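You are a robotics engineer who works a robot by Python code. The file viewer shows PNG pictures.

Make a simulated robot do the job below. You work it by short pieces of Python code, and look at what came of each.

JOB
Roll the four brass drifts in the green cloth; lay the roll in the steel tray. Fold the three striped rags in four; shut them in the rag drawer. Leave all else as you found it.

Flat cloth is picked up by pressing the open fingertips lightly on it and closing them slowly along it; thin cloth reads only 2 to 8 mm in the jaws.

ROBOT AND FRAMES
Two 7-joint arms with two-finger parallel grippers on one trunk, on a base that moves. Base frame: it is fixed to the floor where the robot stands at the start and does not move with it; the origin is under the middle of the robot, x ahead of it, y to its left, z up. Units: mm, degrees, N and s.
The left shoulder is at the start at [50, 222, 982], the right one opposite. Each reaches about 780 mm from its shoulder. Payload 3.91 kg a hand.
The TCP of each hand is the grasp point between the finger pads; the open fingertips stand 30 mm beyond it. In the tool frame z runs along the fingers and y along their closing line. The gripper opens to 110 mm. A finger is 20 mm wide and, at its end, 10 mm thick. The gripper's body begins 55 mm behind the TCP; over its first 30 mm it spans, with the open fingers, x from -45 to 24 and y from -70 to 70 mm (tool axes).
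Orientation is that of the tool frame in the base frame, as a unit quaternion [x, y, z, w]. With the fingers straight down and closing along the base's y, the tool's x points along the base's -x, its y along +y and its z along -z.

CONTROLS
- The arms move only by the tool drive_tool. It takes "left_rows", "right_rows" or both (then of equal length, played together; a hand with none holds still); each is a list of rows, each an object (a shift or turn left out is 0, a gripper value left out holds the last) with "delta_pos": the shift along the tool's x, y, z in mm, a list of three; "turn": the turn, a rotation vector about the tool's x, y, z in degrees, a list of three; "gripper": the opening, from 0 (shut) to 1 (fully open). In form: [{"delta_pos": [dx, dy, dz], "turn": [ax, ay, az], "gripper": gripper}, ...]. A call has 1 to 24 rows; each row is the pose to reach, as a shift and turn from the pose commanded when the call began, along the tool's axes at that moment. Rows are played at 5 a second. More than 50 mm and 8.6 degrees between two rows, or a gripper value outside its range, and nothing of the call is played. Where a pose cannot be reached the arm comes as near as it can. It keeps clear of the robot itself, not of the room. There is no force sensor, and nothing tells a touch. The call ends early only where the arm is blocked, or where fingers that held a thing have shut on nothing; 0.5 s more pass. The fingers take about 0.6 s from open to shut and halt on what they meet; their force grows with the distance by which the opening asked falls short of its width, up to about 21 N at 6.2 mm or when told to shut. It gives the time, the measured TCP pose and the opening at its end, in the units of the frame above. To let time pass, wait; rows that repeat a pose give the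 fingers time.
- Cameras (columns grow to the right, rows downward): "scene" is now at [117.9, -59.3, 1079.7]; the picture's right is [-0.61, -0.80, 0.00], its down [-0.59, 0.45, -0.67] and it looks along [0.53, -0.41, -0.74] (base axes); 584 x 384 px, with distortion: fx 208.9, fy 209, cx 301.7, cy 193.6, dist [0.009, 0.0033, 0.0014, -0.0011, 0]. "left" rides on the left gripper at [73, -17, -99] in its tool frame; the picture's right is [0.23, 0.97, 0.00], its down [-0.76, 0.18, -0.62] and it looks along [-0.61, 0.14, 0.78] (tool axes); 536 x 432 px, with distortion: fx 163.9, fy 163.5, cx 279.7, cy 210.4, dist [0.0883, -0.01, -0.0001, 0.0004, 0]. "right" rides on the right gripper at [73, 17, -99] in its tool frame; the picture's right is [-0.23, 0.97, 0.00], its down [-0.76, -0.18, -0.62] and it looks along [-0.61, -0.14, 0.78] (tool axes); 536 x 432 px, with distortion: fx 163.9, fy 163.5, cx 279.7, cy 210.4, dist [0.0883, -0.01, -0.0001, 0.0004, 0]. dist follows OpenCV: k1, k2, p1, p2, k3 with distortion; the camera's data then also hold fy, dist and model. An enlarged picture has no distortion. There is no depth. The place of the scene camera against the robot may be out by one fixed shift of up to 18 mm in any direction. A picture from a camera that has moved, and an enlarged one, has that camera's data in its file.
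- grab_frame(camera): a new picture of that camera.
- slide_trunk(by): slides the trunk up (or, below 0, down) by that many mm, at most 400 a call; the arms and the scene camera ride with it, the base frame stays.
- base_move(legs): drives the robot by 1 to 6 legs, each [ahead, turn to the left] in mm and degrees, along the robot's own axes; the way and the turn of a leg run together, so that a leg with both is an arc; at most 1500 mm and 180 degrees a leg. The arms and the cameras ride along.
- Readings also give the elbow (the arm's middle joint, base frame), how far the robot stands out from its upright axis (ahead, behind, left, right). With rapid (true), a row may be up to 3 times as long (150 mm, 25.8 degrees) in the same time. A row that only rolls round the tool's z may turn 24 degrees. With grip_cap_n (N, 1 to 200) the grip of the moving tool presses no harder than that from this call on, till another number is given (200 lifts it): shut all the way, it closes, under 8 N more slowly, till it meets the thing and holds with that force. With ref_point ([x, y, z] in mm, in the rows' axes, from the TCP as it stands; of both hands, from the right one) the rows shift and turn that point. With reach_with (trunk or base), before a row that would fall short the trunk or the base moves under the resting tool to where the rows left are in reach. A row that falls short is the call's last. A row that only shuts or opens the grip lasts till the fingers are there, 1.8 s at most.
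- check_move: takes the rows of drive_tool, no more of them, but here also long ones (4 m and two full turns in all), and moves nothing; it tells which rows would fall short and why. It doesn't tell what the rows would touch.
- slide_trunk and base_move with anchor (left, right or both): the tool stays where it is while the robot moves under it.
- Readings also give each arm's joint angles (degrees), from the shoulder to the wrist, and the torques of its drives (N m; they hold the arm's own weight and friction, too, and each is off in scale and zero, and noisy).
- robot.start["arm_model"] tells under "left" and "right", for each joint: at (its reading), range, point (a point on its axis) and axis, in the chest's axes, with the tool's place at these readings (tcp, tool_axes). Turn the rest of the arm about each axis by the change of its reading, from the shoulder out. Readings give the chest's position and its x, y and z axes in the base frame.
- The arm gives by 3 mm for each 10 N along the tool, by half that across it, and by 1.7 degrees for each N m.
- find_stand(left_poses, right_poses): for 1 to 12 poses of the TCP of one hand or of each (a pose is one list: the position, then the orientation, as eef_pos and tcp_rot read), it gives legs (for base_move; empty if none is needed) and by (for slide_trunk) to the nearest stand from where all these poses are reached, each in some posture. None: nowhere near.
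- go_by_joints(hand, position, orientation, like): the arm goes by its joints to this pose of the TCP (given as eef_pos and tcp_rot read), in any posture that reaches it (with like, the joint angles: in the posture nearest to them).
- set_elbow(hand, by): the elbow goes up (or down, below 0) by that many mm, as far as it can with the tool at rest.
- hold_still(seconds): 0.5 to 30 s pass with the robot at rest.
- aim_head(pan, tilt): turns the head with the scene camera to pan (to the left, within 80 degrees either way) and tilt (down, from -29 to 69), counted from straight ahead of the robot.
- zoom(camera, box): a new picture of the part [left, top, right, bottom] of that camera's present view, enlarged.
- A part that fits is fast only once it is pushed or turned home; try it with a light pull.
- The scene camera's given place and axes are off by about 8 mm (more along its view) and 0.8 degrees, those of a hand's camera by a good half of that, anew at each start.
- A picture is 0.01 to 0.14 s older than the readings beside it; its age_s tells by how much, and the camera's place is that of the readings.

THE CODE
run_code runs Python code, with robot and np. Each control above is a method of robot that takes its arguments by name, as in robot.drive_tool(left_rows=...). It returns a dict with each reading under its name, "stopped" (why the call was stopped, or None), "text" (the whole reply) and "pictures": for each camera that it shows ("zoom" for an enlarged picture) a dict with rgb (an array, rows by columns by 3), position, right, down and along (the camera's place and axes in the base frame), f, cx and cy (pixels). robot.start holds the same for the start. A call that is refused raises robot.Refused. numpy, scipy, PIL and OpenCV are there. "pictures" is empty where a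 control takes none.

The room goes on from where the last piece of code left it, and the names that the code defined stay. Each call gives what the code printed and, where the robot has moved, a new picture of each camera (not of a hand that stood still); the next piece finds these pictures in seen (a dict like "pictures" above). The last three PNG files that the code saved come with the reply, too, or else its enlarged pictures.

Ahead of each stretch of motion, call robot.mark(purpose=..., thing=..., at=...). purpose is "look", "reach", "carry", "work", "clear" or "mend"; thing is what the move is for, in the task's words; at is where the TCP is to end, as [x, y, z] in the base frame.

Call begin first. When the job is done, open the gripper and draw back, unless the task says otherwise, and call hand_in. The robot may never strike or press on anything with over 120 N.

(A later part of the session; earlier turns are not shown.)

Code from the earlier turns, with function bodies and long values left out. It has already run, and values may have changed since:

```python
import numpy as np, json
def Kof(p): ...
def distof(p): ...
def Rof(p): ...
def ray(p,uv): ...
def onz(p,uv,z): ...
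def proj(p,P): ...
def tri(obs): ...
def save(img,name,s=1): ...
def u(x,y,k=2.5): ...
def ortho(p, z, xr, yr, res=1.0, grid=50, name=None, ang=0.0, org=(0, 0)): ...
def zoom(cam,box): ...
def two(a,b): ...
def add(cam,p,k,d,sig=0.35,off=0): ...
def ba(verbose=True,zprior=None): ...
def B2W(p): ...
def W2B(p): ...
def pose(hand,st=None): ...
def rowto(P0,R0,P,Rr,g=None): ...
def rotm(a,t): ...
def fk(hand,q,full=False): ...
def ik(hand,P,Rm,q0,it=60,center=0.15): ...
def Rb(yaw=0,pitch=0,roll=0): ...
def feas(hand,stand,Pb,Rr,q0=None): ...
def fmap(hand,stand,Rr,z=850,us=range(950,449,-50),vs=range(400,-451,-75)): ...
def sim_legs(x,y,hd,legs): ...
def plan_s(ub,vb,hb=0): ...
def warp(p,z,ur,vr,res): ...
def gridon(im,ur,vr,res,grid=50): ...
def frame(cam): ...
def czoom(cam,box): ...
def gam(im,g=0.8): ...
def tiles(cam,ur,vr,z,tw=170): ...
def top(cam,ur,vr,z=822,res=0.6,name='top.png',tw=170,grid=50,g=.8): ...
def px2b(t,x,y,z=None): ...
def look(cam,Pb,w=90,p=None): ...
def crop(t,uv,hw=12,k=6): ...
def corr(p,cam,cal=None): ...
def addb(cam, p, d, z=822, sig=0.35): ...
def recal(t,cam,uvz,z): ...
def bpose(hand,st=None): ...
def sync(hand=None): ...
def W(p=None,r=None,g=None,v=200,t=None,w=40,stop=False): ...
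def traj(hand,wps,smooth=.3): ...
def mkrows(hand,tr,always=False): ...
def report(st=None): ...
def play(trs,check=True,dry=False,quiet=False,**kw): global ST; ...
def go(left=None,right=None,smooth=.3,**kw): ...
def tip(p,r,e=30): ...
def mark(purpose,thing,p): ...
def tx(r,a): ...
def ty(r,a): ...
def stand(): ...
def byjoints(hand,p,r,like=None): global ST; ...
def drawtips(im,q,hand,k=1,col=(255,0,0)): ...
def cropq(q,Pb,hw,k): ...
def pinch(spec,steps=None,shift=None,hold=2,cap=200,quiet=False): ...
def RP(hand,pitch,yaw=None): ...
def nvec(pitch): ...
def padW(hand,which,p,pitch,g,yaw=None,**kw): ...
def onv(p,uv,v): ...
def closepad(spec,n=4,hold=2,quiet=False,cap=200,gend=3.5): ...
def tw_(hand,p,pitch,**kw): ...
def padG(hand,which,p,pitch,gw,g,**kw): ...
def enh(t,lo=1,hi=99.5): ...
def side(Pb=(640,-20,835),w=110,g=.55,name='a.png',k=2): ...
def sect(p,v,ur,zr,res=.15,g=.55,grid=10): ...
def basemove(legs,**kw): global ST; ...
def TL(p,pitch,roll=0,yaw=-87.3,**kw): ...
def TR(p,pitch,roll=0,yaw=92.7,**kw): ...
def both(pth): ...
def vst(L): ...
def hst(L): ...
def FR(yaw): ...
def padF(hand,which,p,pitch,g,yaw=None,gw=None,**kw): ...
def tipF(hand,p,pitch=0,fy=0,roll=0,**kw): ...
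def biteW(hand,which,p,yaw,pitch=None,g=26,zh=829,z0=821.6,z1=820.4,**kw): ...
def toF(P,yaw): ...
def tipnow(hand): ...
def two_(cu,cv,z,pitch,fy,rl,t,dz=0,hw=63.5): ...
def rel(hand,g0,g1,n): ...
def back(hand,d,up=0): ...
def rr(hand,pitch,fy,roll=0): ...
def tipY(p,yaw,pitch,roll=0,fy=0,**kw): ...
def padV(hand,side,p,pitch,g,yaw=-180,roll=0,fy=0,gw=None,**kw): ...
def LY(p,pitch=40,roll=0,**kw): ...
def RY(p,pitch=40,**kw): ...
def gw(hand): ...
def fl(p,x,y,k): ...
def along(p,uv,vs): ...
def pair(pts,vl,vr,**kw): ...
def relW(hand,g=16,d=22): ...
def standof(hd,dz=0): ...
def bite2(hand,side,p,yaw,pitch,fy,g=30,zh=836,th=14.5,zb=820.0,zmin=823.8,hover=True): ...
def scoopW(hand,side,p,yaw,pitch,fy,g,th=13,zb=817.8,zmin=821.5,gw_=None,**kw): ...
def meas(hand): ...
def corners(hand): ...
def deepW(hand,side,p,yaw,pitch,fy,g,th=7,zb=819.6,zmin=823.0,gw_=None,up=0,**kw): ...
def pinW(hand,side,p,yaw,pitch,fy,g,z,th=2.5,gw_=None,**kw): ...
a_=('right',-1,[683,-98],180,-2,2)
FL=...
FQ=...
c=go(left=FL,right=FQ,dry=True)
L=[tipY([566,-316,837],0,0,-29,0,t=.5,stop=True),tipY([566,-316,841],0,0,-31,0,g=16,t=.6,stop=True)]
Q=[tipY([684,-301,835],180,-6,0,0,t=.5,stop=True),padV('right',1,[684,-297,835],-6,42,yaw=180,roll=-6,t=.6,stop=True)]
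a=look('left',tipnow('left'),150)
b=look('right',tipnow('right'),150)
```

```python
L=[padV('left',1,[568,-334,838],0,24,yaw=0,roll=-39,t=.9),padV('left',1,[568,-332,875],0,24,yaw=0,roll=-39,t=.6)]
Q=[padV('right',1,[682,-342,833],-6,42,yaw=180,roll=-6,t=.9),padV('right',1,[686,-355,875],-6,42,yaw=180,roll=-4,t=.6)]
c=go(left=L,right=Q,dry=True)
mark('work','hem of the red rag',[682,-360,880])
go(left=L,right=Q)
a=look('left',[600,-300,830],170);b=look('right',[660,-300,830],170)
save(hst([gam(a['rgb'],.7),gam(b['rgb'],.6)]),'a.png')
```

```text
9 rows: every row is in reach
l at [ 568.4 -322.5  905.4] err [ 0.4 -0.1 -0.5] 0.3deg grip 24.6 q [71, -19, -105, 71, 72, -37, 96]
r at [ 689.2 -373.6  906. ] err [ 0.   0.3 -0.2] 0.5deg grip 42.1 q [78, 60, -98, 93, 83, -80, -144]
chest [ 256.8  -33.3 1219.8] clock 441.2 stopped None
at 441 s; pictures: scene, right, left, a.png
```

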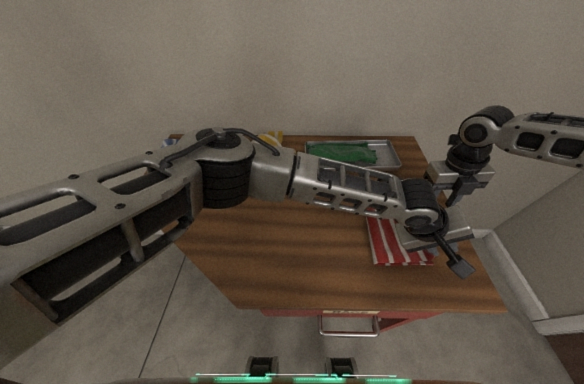

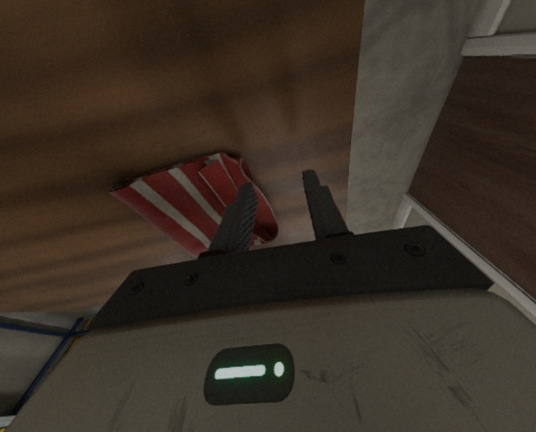

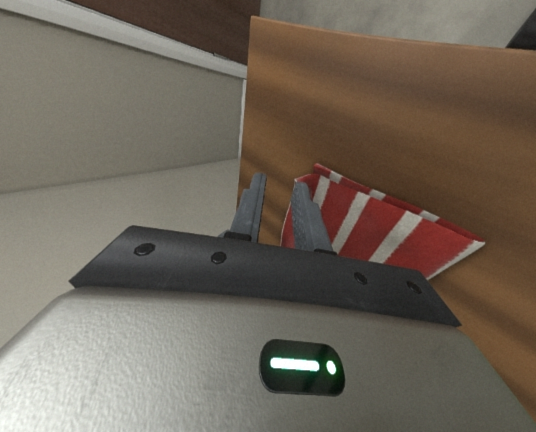

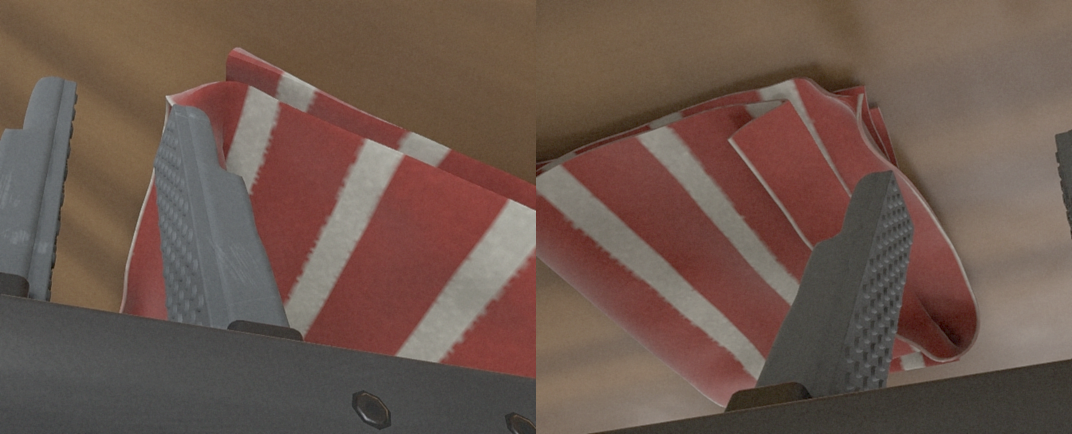

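```python
L=[tipY([590,-230,930],-15,5,-25,g=28,t=.7),tipY([720,20,950],-65,20,-8,t=1.4),tipY([790,150,940],-90,25,0,t=.9)]
c=go(left=L,dry=True)
mark('reach','yellow rag',[778,150,967])
go(left=L)
t=top('scene',(520,740),(-380,-160),z=828,res=0.3,name='t.png',grid=20)
t2=top('scene',(800,1080),(-60,220),z=830,res=0.35,name='t2.png',grid=20)
```

```text
17 rows: every row is in reach
l at [777.5 151.  966.8] err [ 0.2  1.  -0.4] 0.2deg grip 27.7 q [104, 38, -124, 102, 69, -53, -17]
r at [ 689.1 -373.8  905.9] err [ 0.   0.1 -0.3] 0.2deg grip 42.1 q [80, 60, -100, 93, 84, -79, -145]
chest [ 256.9  -33.3 1218.9] clock 445.0 stopped None
at 445 s; pictures: scene, left, t.png, t2.png
```

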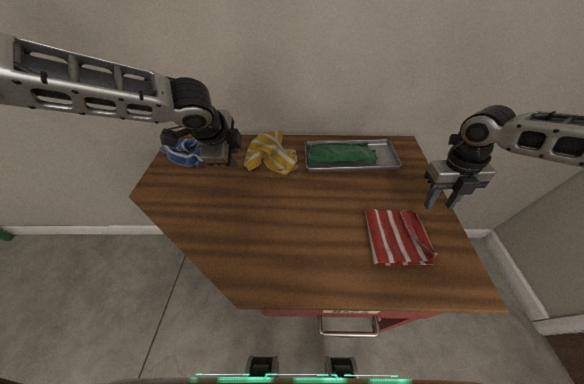

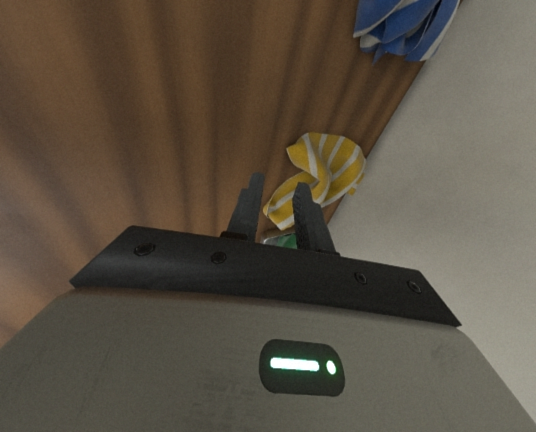

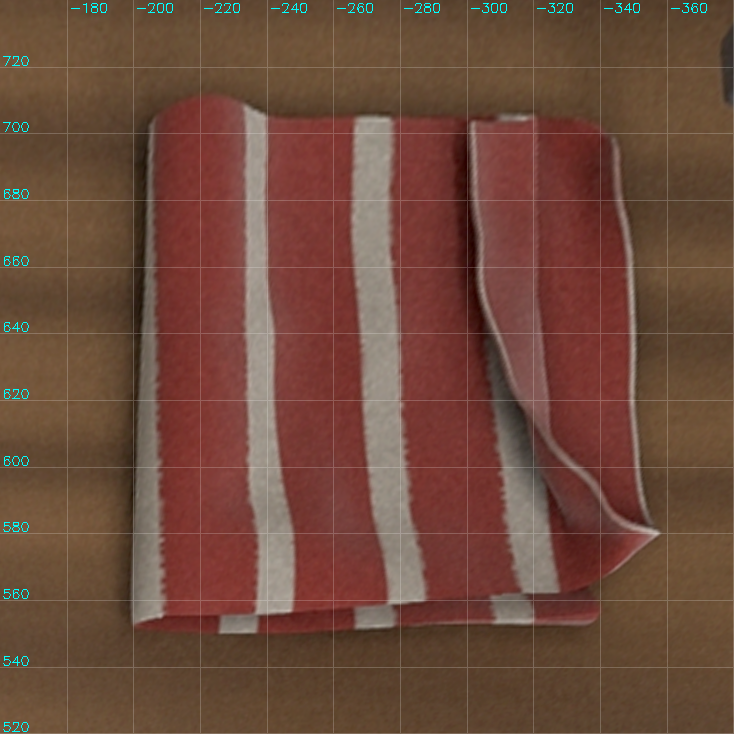

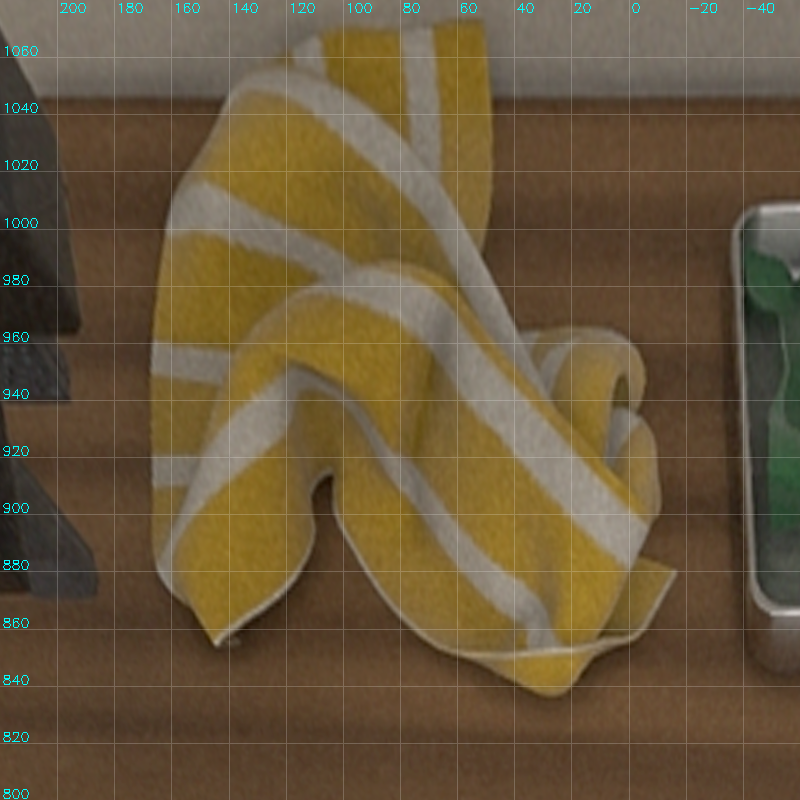

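```python
a=look('right',[670,-305,830],110);b=look('scene',[640,-305,830],80)
save(hst([gam(a['rgb'],.6),gam(b['rgb'],.7)]),'a.png',1.6)
```

```text
at 445 s; pictures: a.png
```

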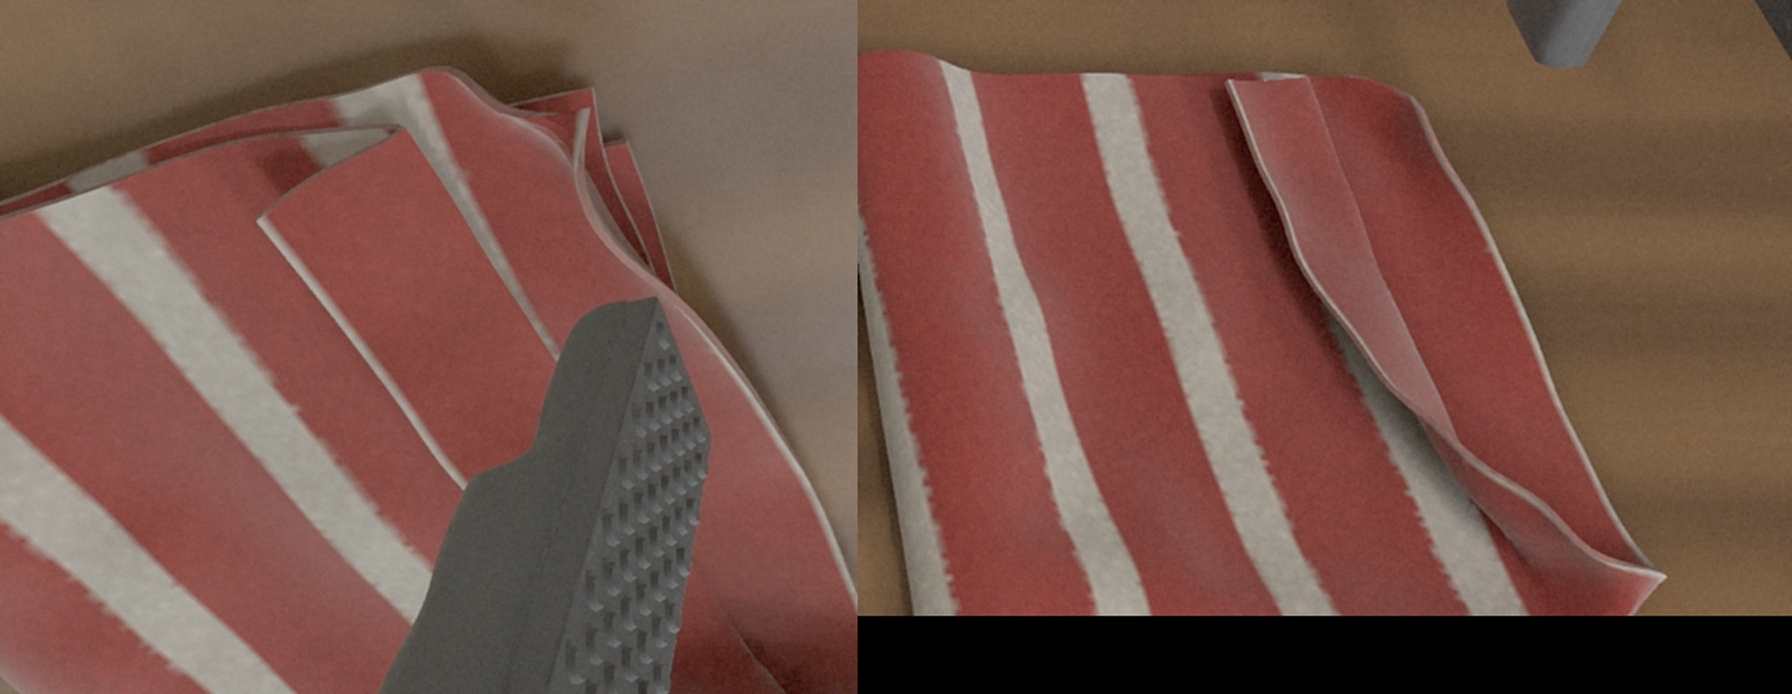

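```python
def T2(pa,pb,k=1.6,off=536):
    r_=tri([(a,(pa[0]/k,pa[1]/k)),(b,(pb[0]/k-off,pb[1]/k))]);return W2B(r_[0]).round(1),r_[1]
print('hem corner',T2((259,220),(1228,82)))
print('hem fold',T2((402,128),(1308,78)))
print('stripe L',T2((35,210),(1083,76)))
print('stripe R',T2((112,187),(1128,76)))
```

```text
hem corner (array([ 697.9, -297.2,  835.2]), [0.3, 0.3])
hem fold (array([ 702.7, -319.3,  830.2]), [0.4, 0.4])
stripe L (array([ 704.2, -266.4,  828.5]), [0.8, 0.8])
stripe R (array([ 704.4, -277.6,  828. ]), [0.5, 0.5])
at 445 s; pictures: none, as the robot has not moved
```

```python
Q=[tipY([672,-310,872],125,0,0,g=44,t=1.3),tipY([662,-278,848],92,0,0,g=44,t=.8),tipY([662,-280,830.0],90,0,0,t=.4,stop=True),tipY([662,-338,829.6],90,0,0,t=1.1),tipY([664,-352,850],90,0,0,t=.4),tipY([680,-330,900],90,5,0,t=.5)]
c=go(right=Q,dry=True)
mark('work','hem of the red rag',[662,-340,860])
go(right=Q)
t=top('scene',(520,740),(-380,-160),z=828,res=0.3,name='t.png',grid=20)
```

```text
27 rows: every row is in reach
l at [777.3 150.5 966.8] err [-0.1  0.5 -0.4] 0.2deg grip 27.7 q [104, 38, -124, 102, 69, -53, -16]
r at [ 677.2 -330.3  929.8] err [-0.2 -0.3 -0.1] 0.3deg grip 42.1 q [76, 65, -93, 109, 76, -74, -44]
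chest [ 256.8  -33.3 1219.7] clock 451.4 stopped None
at 451 s; pictures: scene, right, t.png
```

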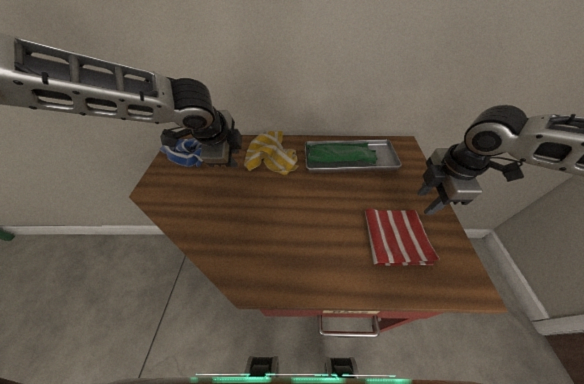

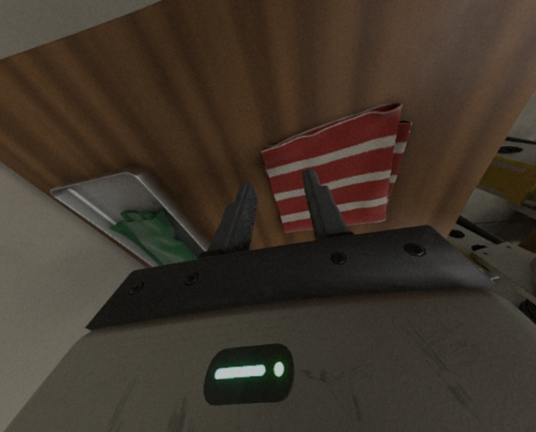

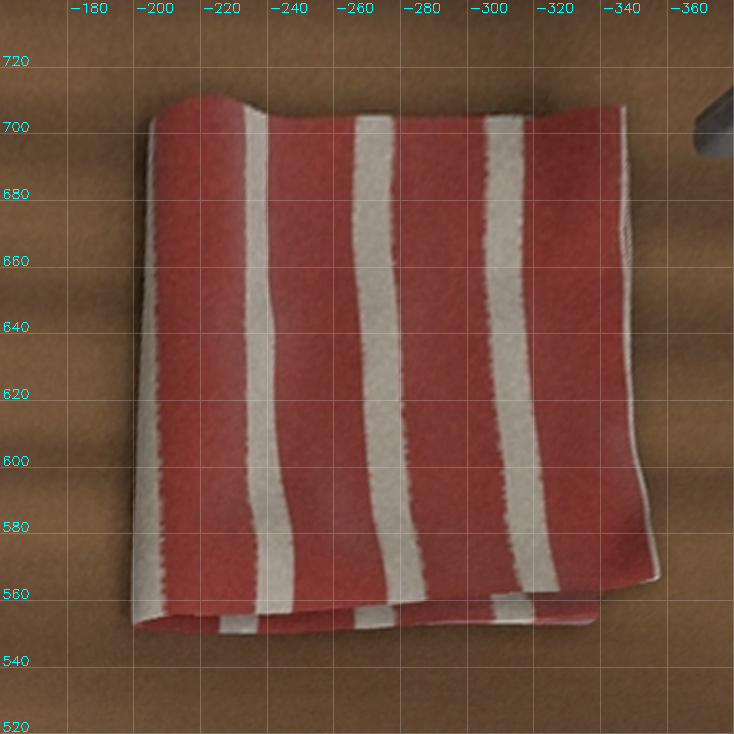

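```python
a=look('left',[900,90,830],130);b=look('scene',[900,75,835],75);c=look('right',[880,30,830],90)
save(gam(a['rgb'],.7),'a.png',2);save(gam(b['rgb'],.7),'b.png',2);save(gam(c['rgb'],.6),'c.png',1.3)
```

```text
at 451 s; pictures: a.png, b.png, c.png
```

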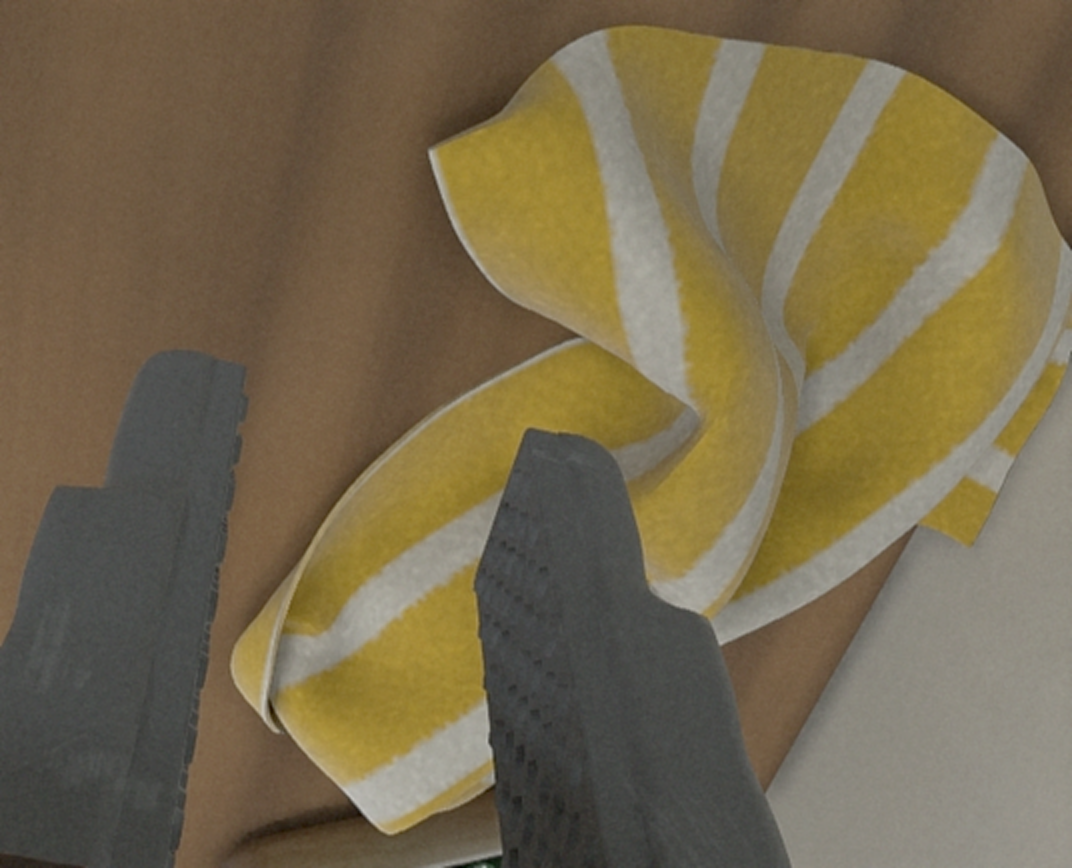

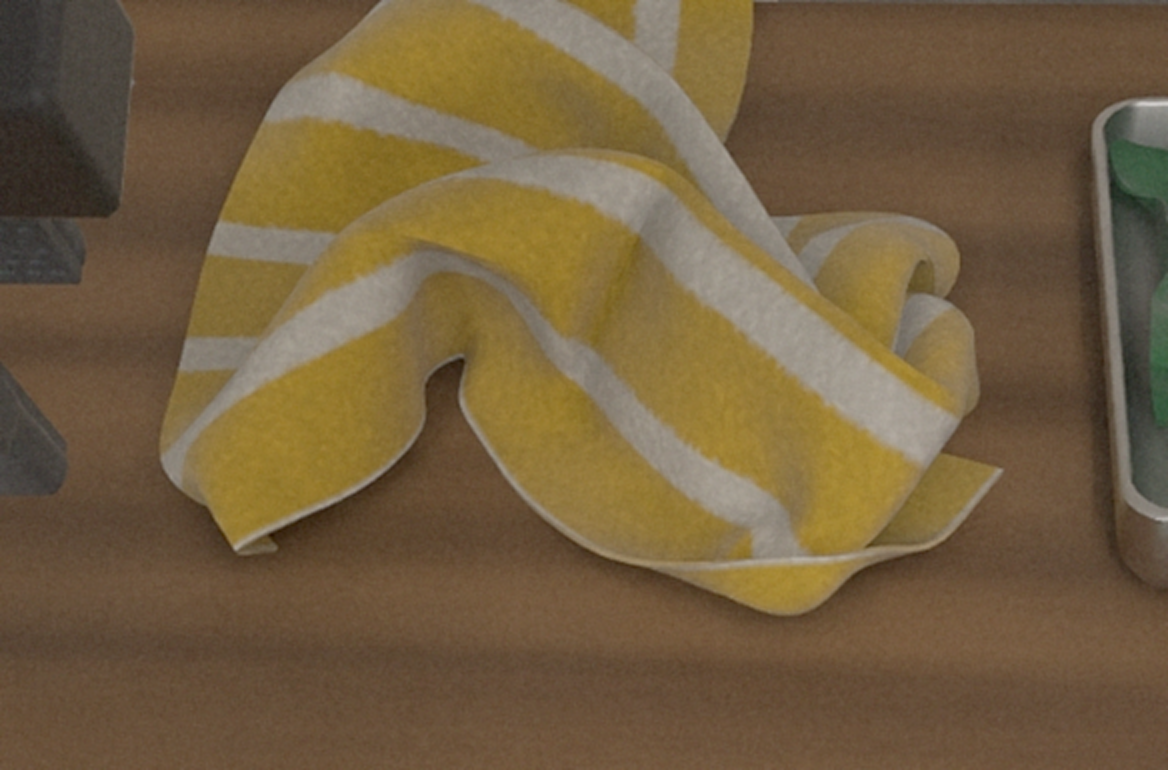

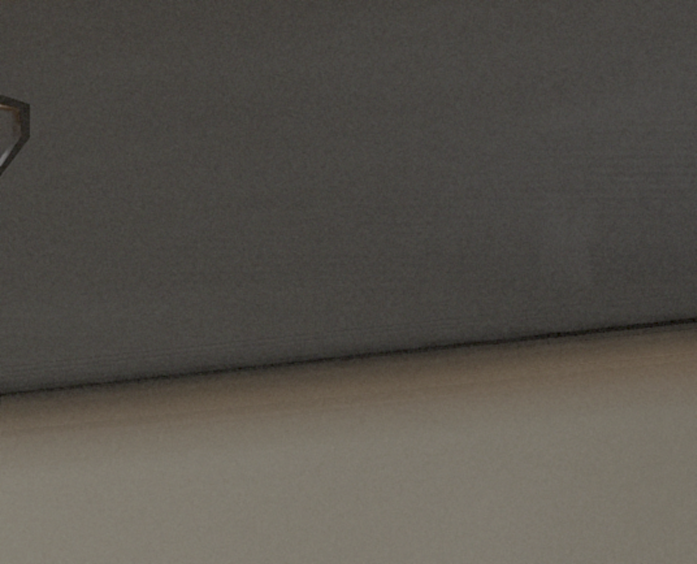

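```python
Q=[tipY([740,-200,925],90,18,5,g=28,t=.8),tipY([800,-50,890],90,30,10,t=1.0)]
c=go(right=Q,dry=True)
mark('reach','corner of the yellow rag',[785,-55,915])
go(right=Q)
c=look('right',[880,15,830],110);b=look('scene',[880,20,835],50)
save(gam(c['rgb'],.6),'c.png',2);save(gam(b['rgb'],.7),'b.png',2)
```

```text
11 rows: every row is in reach
l at [777.3 150.4 966.9] err [-0.   0.4 -0.3] 0.2deg grip 27.7 q [104, 38, -124, 102, 69, -53, -16]
r at [785.2 -53.6 915.7] err [0.2 1.  0.1] 0.2deg grip 28.5 q [71, 21, -91, 90, 44, -65, -9]
chest [ 256.9  -33.3 1219.7] clock 454.0 stopped None
at 454 s; pictures: scene, right, c.png, b.png
```

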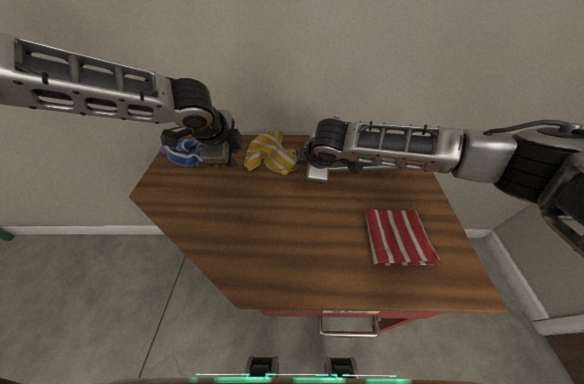

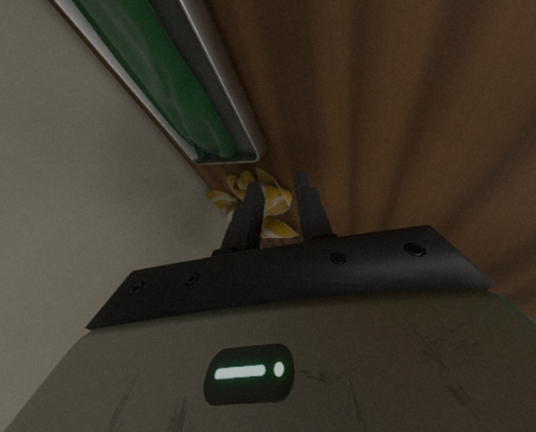

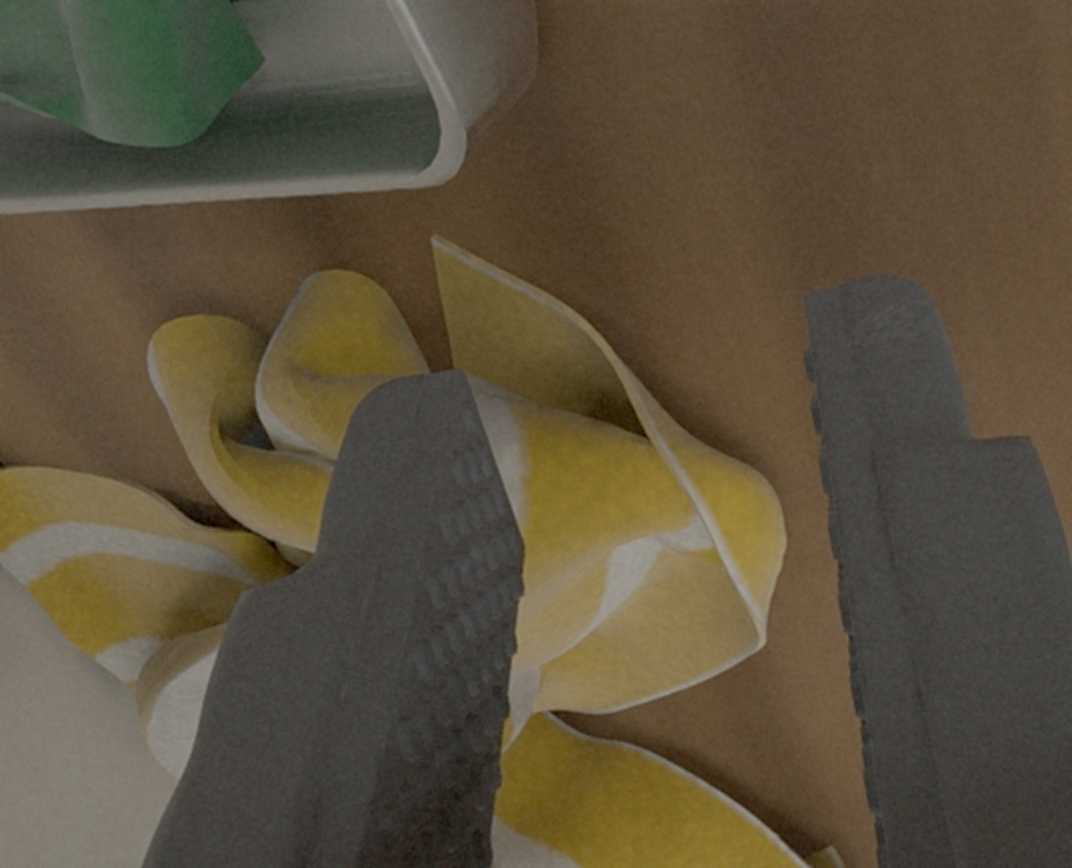

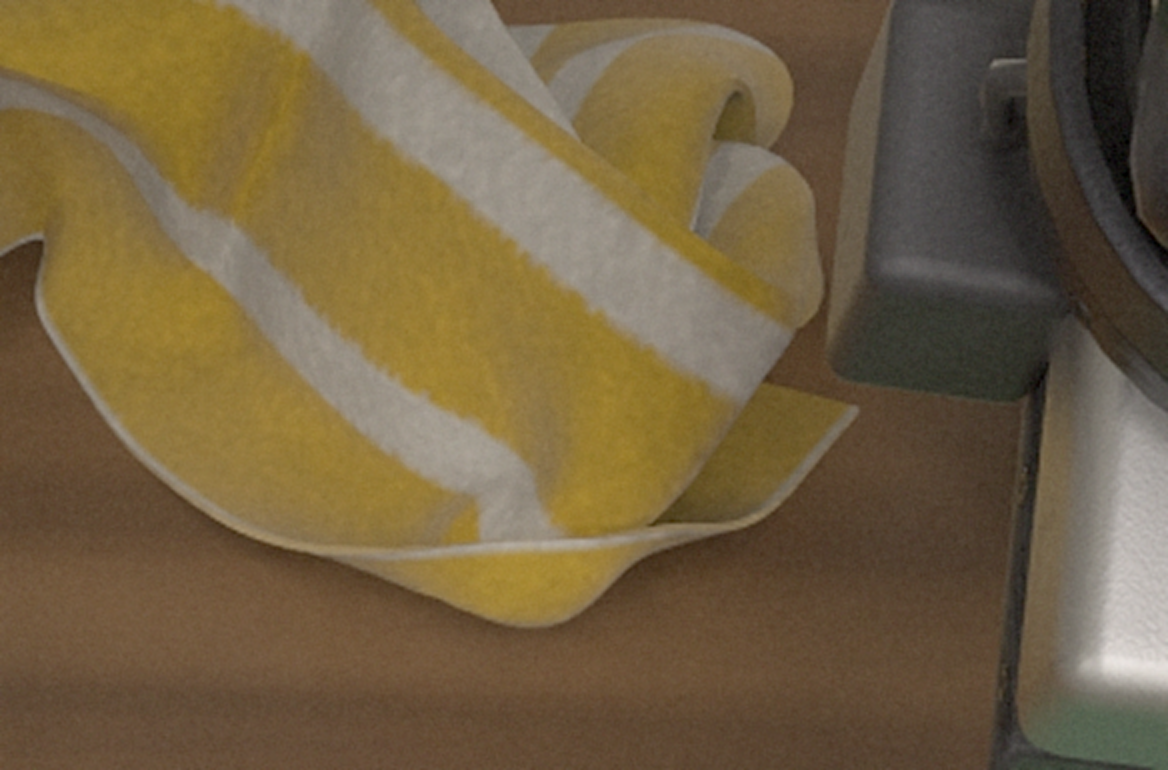

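```python
def dens(poly,n=25):
    poly=np.array(poly,float);return np.vstack([np.linspace(poly[i],poly[i+1],n,endpoint=False) for i in range(len(poly)-1)]+[poly[-1:]])
def curve(pa,ptsa,pb,polyb,ka=2,kb=2):
    D=dens(polyb)/kb;rb=ray(pb,D);ob=np.array(pb['position'],float);oa=np.array(pa['position'],float)
    for q in ptsa:
        da=ray(pa,[np.array(q)/ka])[0];n=np.cross(da,ob-oa);n/=np.linalg.norm(n);e=rb@n
        idx=[i for i in range(len(e)-1) if e[i]*e[i+1]<=0] or [int(np.argmin(abs(e)))]
        o=[]
        for i in idx:
            X,er=tri([(pa,np.array(q)/ka),(pb,D[i])]);o.append((W2B(X).round(1).tolist(),er[0],(D[i]*kb).round().tolist()))
        print(q,o)
def P3(*obs,k=2):
    X,e=tri([(p_,np.array(q)/k) for p_,q in obs]);return W2B(X).round(1),e
print('corner',P3((c,(433,236)),(b,(858,407))))
curve(c,[(510,275),(590,325),(640,415),(700,510),(765,645),(690,690),(600,712)],b,[(858,407),(810,462),(770,510),(740,527),(650,536),(500,548),(380,555),(300,548),(220,515),(130,445),(70,360),(40,295)])
print('other edge');curve(c,[(443,300),(452,365)],b,[(858,407),(765,385),(700,370)])
a=look('left',[880,140,830],70);b2=look('scene',[875,140,830],40);c2=look('right',[870,140,830],50)
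save(hst([gam(a['rgb'],.7),gam(b2['rgb'],.7),gam(c2['rgb'],.6)]),'a.png',1)
```

```text
corner (array([888.3, -17. , 822.3]), [0.2, 0.2])
(510, 275) [([876.1, -10.9, 823.5], 0.1, [814.0, 458.0]), ([1039.4, 120.7, 660.9], 0.3, [159.0, 467.0])]
(590, 325) [([862.2, -4.8, 826.7], 0.0, [768.0, 511.0]), ([958.3, 84.5, 723.9], 0.1, [274.0, 537.0])]
(640, 415) [([843.5, -5.2, 844.8], 0.0, [763.0, 514.0]), ([919.3, 75.7, 762.6], 0.0, [281.0, 540.0])]
(700, 510) [([827.1, -3.9, 859.4], 0.0, [746.0, 524.0]), ([880.4, 62.6, 800.0], 0.0, [319.0, 550.0])]
(765, 645) [([807.0, -6.5, 880.6], 0.0, [757.0, 517.0]), ([851.7, 61.1, 830.1], 0.0, [290.0, 544.0])]
(690, 690) [([806.2, -16.1, 895.1], 0.1, [831.0, 438.0]), ([880.0, 88.5, 823.4], 0.0, [123.0, 435.0])]
(600, 712) [([907.6, 103.2, 822.9], 0.1, [45.0, 305.0])]
other edge
(443, 300) [([899.8, 0.4, 816.4], 0.0, [742.0, 380.0])]
(452, 365) [([894.0, 6.0, 825.1], 1.0, [700.0, 370.0])]
at 454 s; pictures: a.png
```

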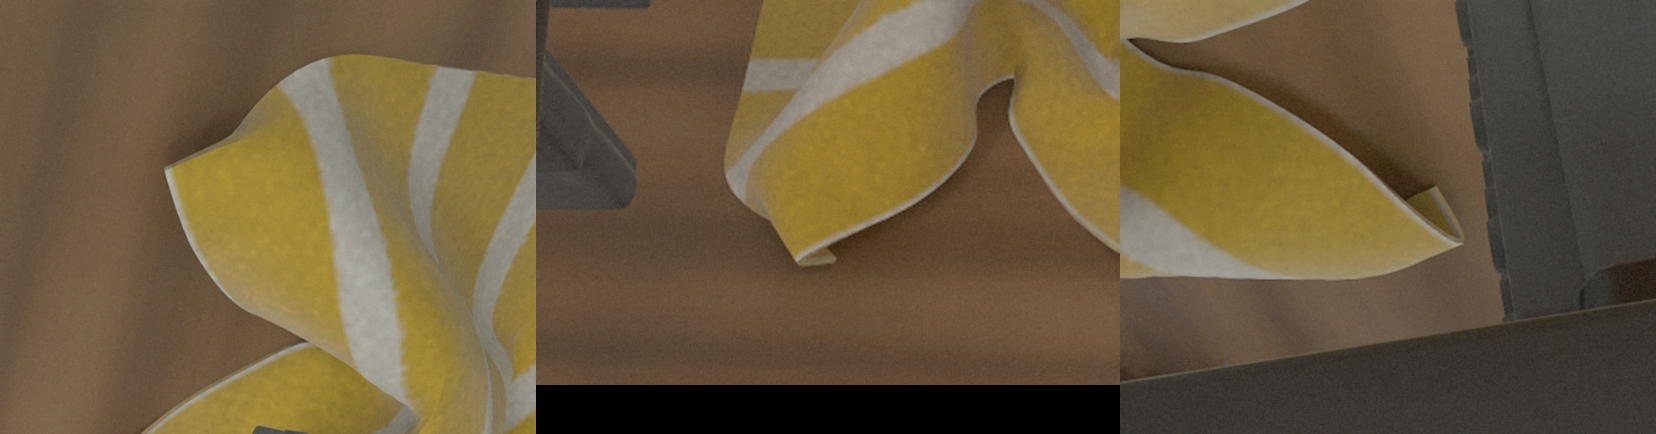

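```python
print('apex',P3((a,(166,170)),(b2,(799-536,262)),(c2,(1462-1120,242)),k=1))
print('tab',P3((b2,(835-536,262)),(c2,(1437-1120,187)),k=1))
curve(a,[(172,200),(185,235),(205,270),(235,302)],b2,[(263,262),(320,232),(375,205),(415,175),(438,140),(441,100),(460,80),(478,77)],1,1)
curve(a,[(200,152),(235,132),(280,82),(328,58)],b2,[(263,262),(232,218),(200,200),(189,165),(200,110),(215,50)],1,1)
a3=look('left',[865,20,830],70)
save(hst([gam(a3['rgb'],.7)]),'a.png',2)
t2=top('scene',(820,940),(-50,190),z=822,res=0.2,name='t2.png',grid=10)
```

```text
apex (array([856.4, 145.4, 827.1]), [1.2, 0.8, 1.2])
tab (array([863.3, 138.9, 820.9]), [0.6, 0.6])
(172, 200) [([857.4, 140.9, 828.6], 0.0, [279.0, 254.0])]
(185, 235) [([862.0, 134.3, 829.5], 0.1, [311.0, 237.0])]
(205, 270) [([870.2, 126.4, 828.0], 0.1, [353.0, 216.0])]
(235, 302) [([881.9, 118.4, 825.6], 0.1, [397.0, 188.0])]
(200, 152) [([864.7, 148.9, 822.5], 0.1, [254.0, 250.0])]
(235, 132) [([871.7, 153.5, 822.3], 0.1, [239.0, 229.0])]
(280, 82) [([888.3, 160.6, 808.7], 0.1, [233.0, 220.0])]
(328, 58) [([892.2, 168.6, 817.1], 0.1, [194.0, 182.0])]
at 454 s; pictures: a.png, t2.png
```

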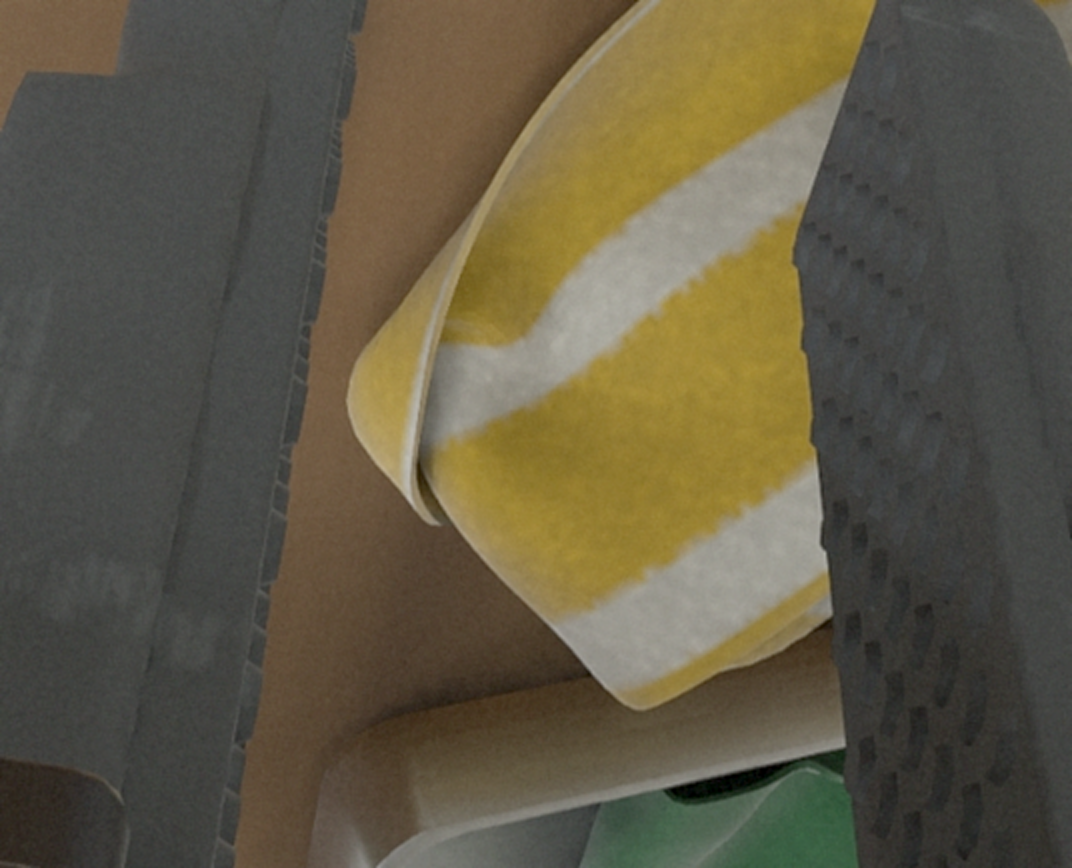

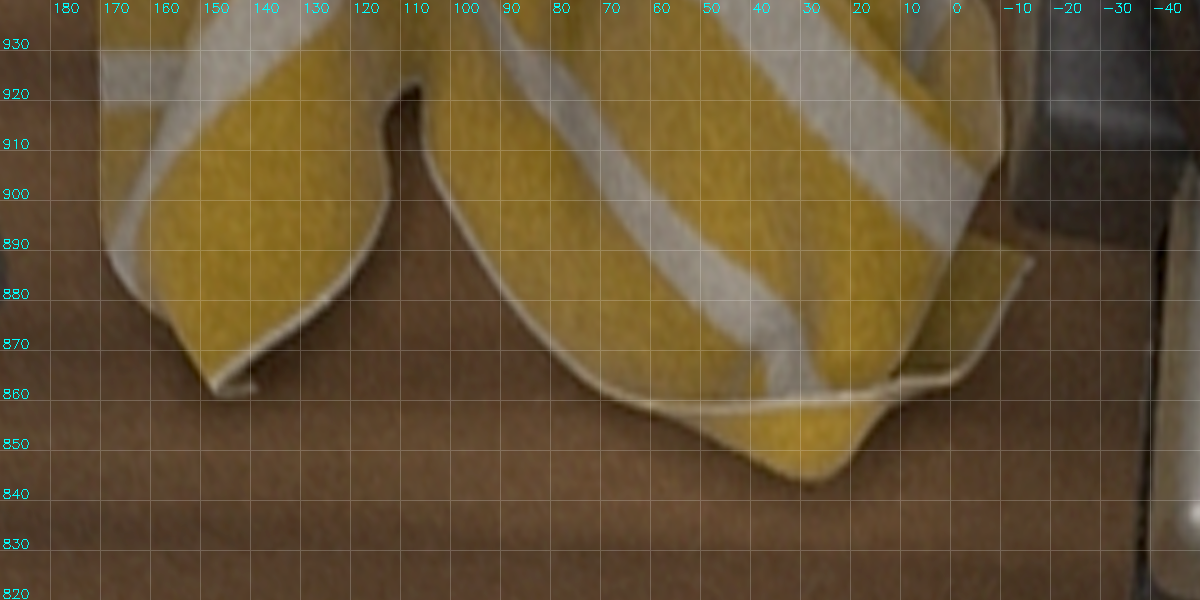

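```python
def biteR(hand,which,p,yaw,pitch,roll,g=27,zb=819.8,zmin=821.2,up=12):
    """edge bite with the outer pad's heel sliding just on the bench"""
    dz=10*abs(np.sin(np.radians(roll)));s_=np.sin(np.radians(abs(pitch)))
    Z=lambda g_:max(zb+(g_+10)*s_,zmin)+dz
    k=dict(yaw=yaw,roll=roll)
    return [padF(hand,which,[p[0],p[1],Z(g)+up],pitch,g,v=90,**k),padF(hand,which,[p[0],p[1],Z(g)],pitch,g,t=.35,stop=True,**k),
            padF(hand,which,[p[0],p[1],Z(1)],pitch,0,gw=3.5,t=1.0,stop=True,**k),W(t=.4,stop=True)]
L=[padF('left',1,[868,140,868],12,28,yaw=-58,roll=-7,t=1.0)]+biteR('left',1,[879.5,144],-53,7,-8,g=28,up=14)
c=go(left=L,dry=True)
mark('reach','corner of the yellow rag',[874,146,853])
go(left=L)
a=look('left',tipnow('left'),110);save(gam(a['rgb'],.7),'a.png',1.5)
```

```text
17 rows: every row is in reach
l at [871.9 144.9 852.4] err [-0.8  0.9  0.5] 0.2deg grip 0.0 q [78, 15, -109, 41, 96, -56, -26]
r at [784.7 -54.  915.9] err [-0.3  0.5  0.3] 0.2deg grip 28.5 q [71, 21, -91, 90, 44, -64, -9]
chest [ 256.5  -33.4 1219.7] clock 457.7 stopped None
at 458 s; pictures: scene, left, a.png
```

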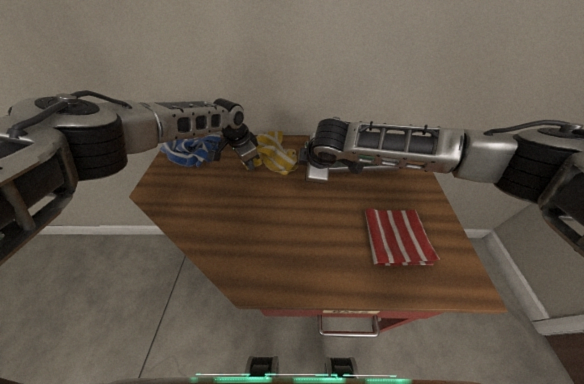

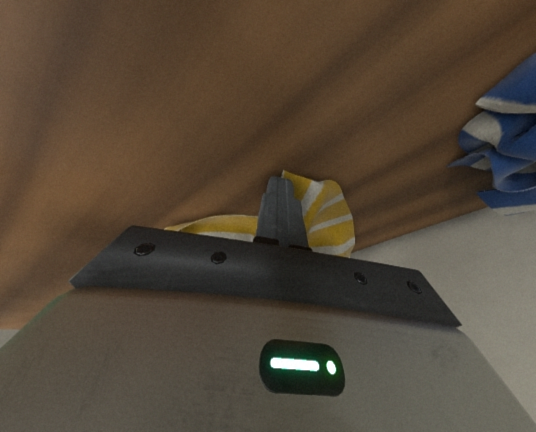

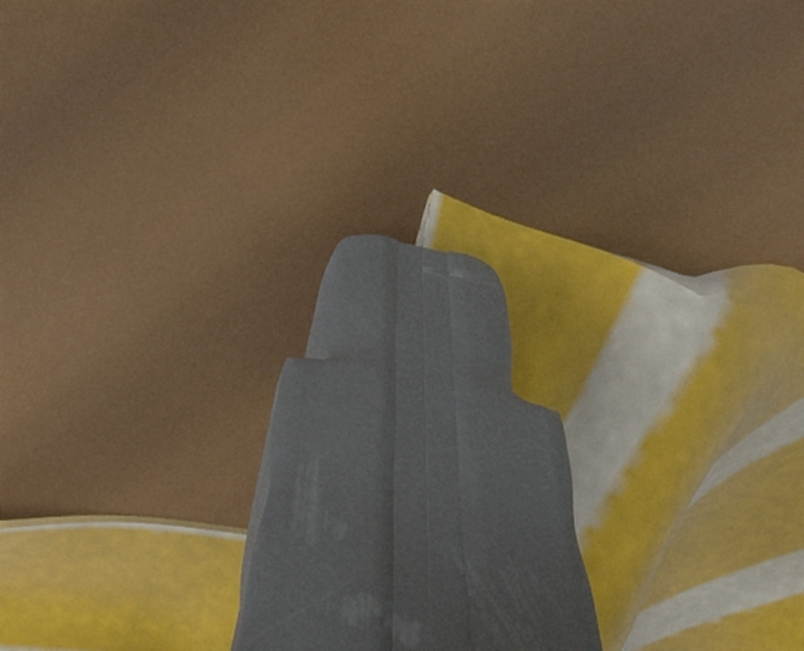

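```python
mark('mend','corner of the yellow rag',[880,150,875])
go(left=[padF('left',1,[878,143,838],7,0,yaw=-53,roll=-9,t=.35),padF('left',1,[888,150,850],6,30,yaw=-53,roll=-11,t=.7)])
a=look('left',[880,145,828],100);b2=look('scene',[885,140,830],45);c2=look('right',[880,140,830],60)
save(hst([gam(a['rgb'],.7),gam(b2['rgb'],.7),gam(c2['rgb'],.6)]),'a.png',1)
t2=top('left',(830,940),(90,200),z=825,res=0.2,name='t2.png',grid=10)
```

```text
l at [870.1 143.6 877.8] err [-0.3  0.2  0.1] 0.3deg grip 30.4 q [82, 19, -111, 49, 98, -55, -23]
r at [785.  -54.  915.8] err [0.  0.5 0.2] 0.2deg grip 28.5 q [72, 21, -93, 90, 45, -64, -8]
chest [ 256.9  -33.3 1219.3] clock 459.4 stopped None
at 459 s; pictures: scene, left, a.png, t2.png
```

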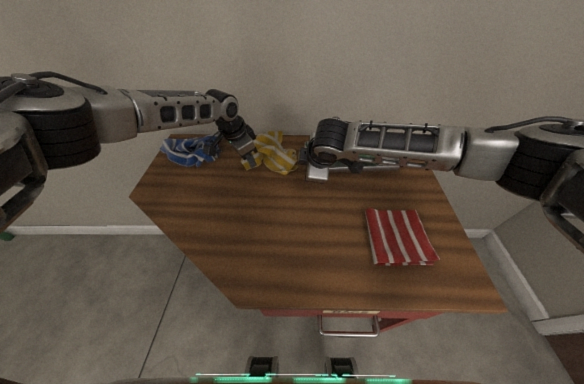

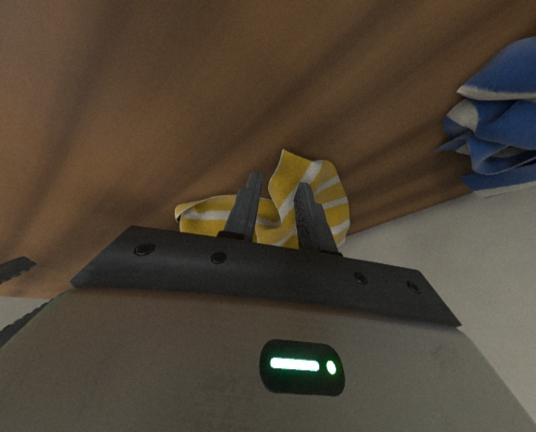

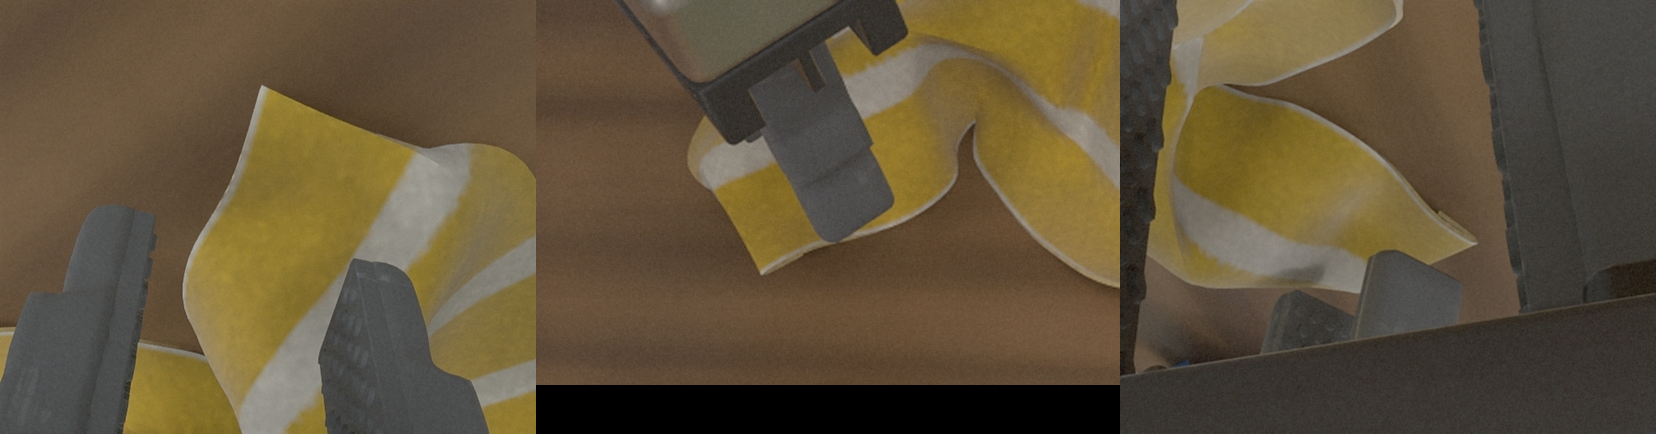

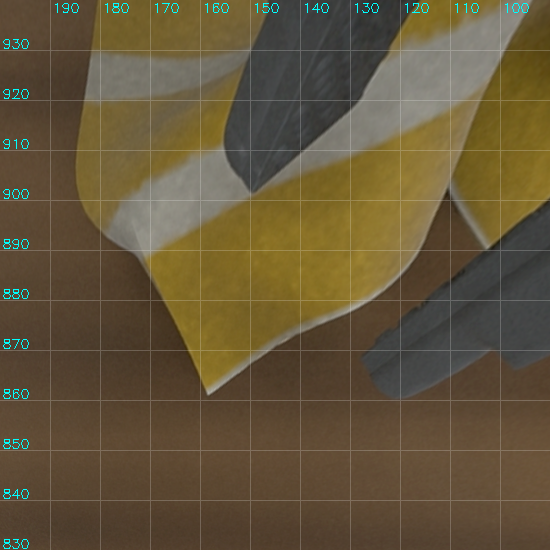

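```python
def biteP(hand,which,p,yaw,pitch,roll,g=27,z0=821.6,z1=820.4,zh=834):
    dz=7*abs(np.sin(np.radians(roll)));k=dict(yaw=yaw,roll=roll)
    return [padF(hand,which,[p[0],p[1],zh],pitch,g,v=90,**k),padF(hand,which,[p[0],p[1],z0+dz],pitch,g,t=.35,stop=True,**k),
            padF(hand,which,[p[0],p[1],z1+dz],pitch,0,gw=3.5,t=.9,stop=True,**k),W(t=.4,stop=True)]
for ro in (-4,-8,-12):
    L=biteP('left',1,[889,149.5],-58,3.5,ro);go(left=L,dry=True)
    w_=L[2];print(feas('left',standof(0),w_['p'],w_['r'],[82,19,-111,49,98,-55,-23]))
```

```text
12 rows: left hand would fall short: row 10, 11, 12 (row 10: the arm is stretched; short by 5.0 mm and 0.0 degrees; the last pose is in reach with the trunk moved by -50.0 mm; with reach_with the robot looks for a place from which the rows are in reach)
(array([ 71.7,  -0.8, -81.4,   5.4,  80.5, -67.4, -51.9]), np.float64(3.759689833398658), 3.365064978973118)
12 rows: every row is in reach
(array([ 71.8,   8.8, -89.2,  22.2,  88.2, -64.4, -44.9]), np.float64(0.03495398242900007), 20.227684694403077)
12 rows: every row is in reach
(array([ 71.1,  14.3, -88.8,  30.9,  89.2, -61.3, -42.5]), np.float64(0.013260317730270869), 28.87254166360156)
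at 459 s; pictures: scene
```

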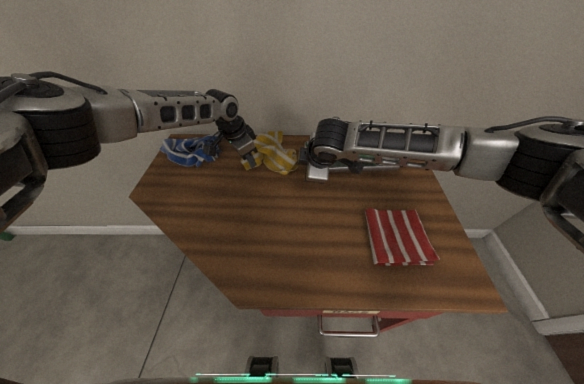

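```python
go(left=biteP('left',1,[890,148],-58,3.5,-11))
for k_,v_ in corners('left').items(): print(k_,v_)
a=look('left',tipnow('left'),110);save(gam(a['rgb'],.7),'a.png',1.5)
```

```text
l at [883.9 150.9 853.2] err [-0.  -0.   2.2] 0.2deg grip 5.1 q [75, 11, -104, 27, 104, -59, -44]
r at [784.1 -54.3 915.4] err [-0.9  0.2 -0.2] 0.2deg grip 28.5 q [72, 21, -93, 90, 45, -64, -8]
chest [ 256.1  -33.6 1219.4] clock 461.9 stopped None
(1, 'edge') ([890.7, 148.5], np.float64(822.1))
(1, 'heel') ([899.1, 153.9], np.float64(822.7))
(-1, 'edge') ([886.4, 145.7], np.float64(821.7))
(-1, 'heel') ([878.0, 140.3], np.float64(821.1))
at 462 s; pictures: scene, left, a.png
```

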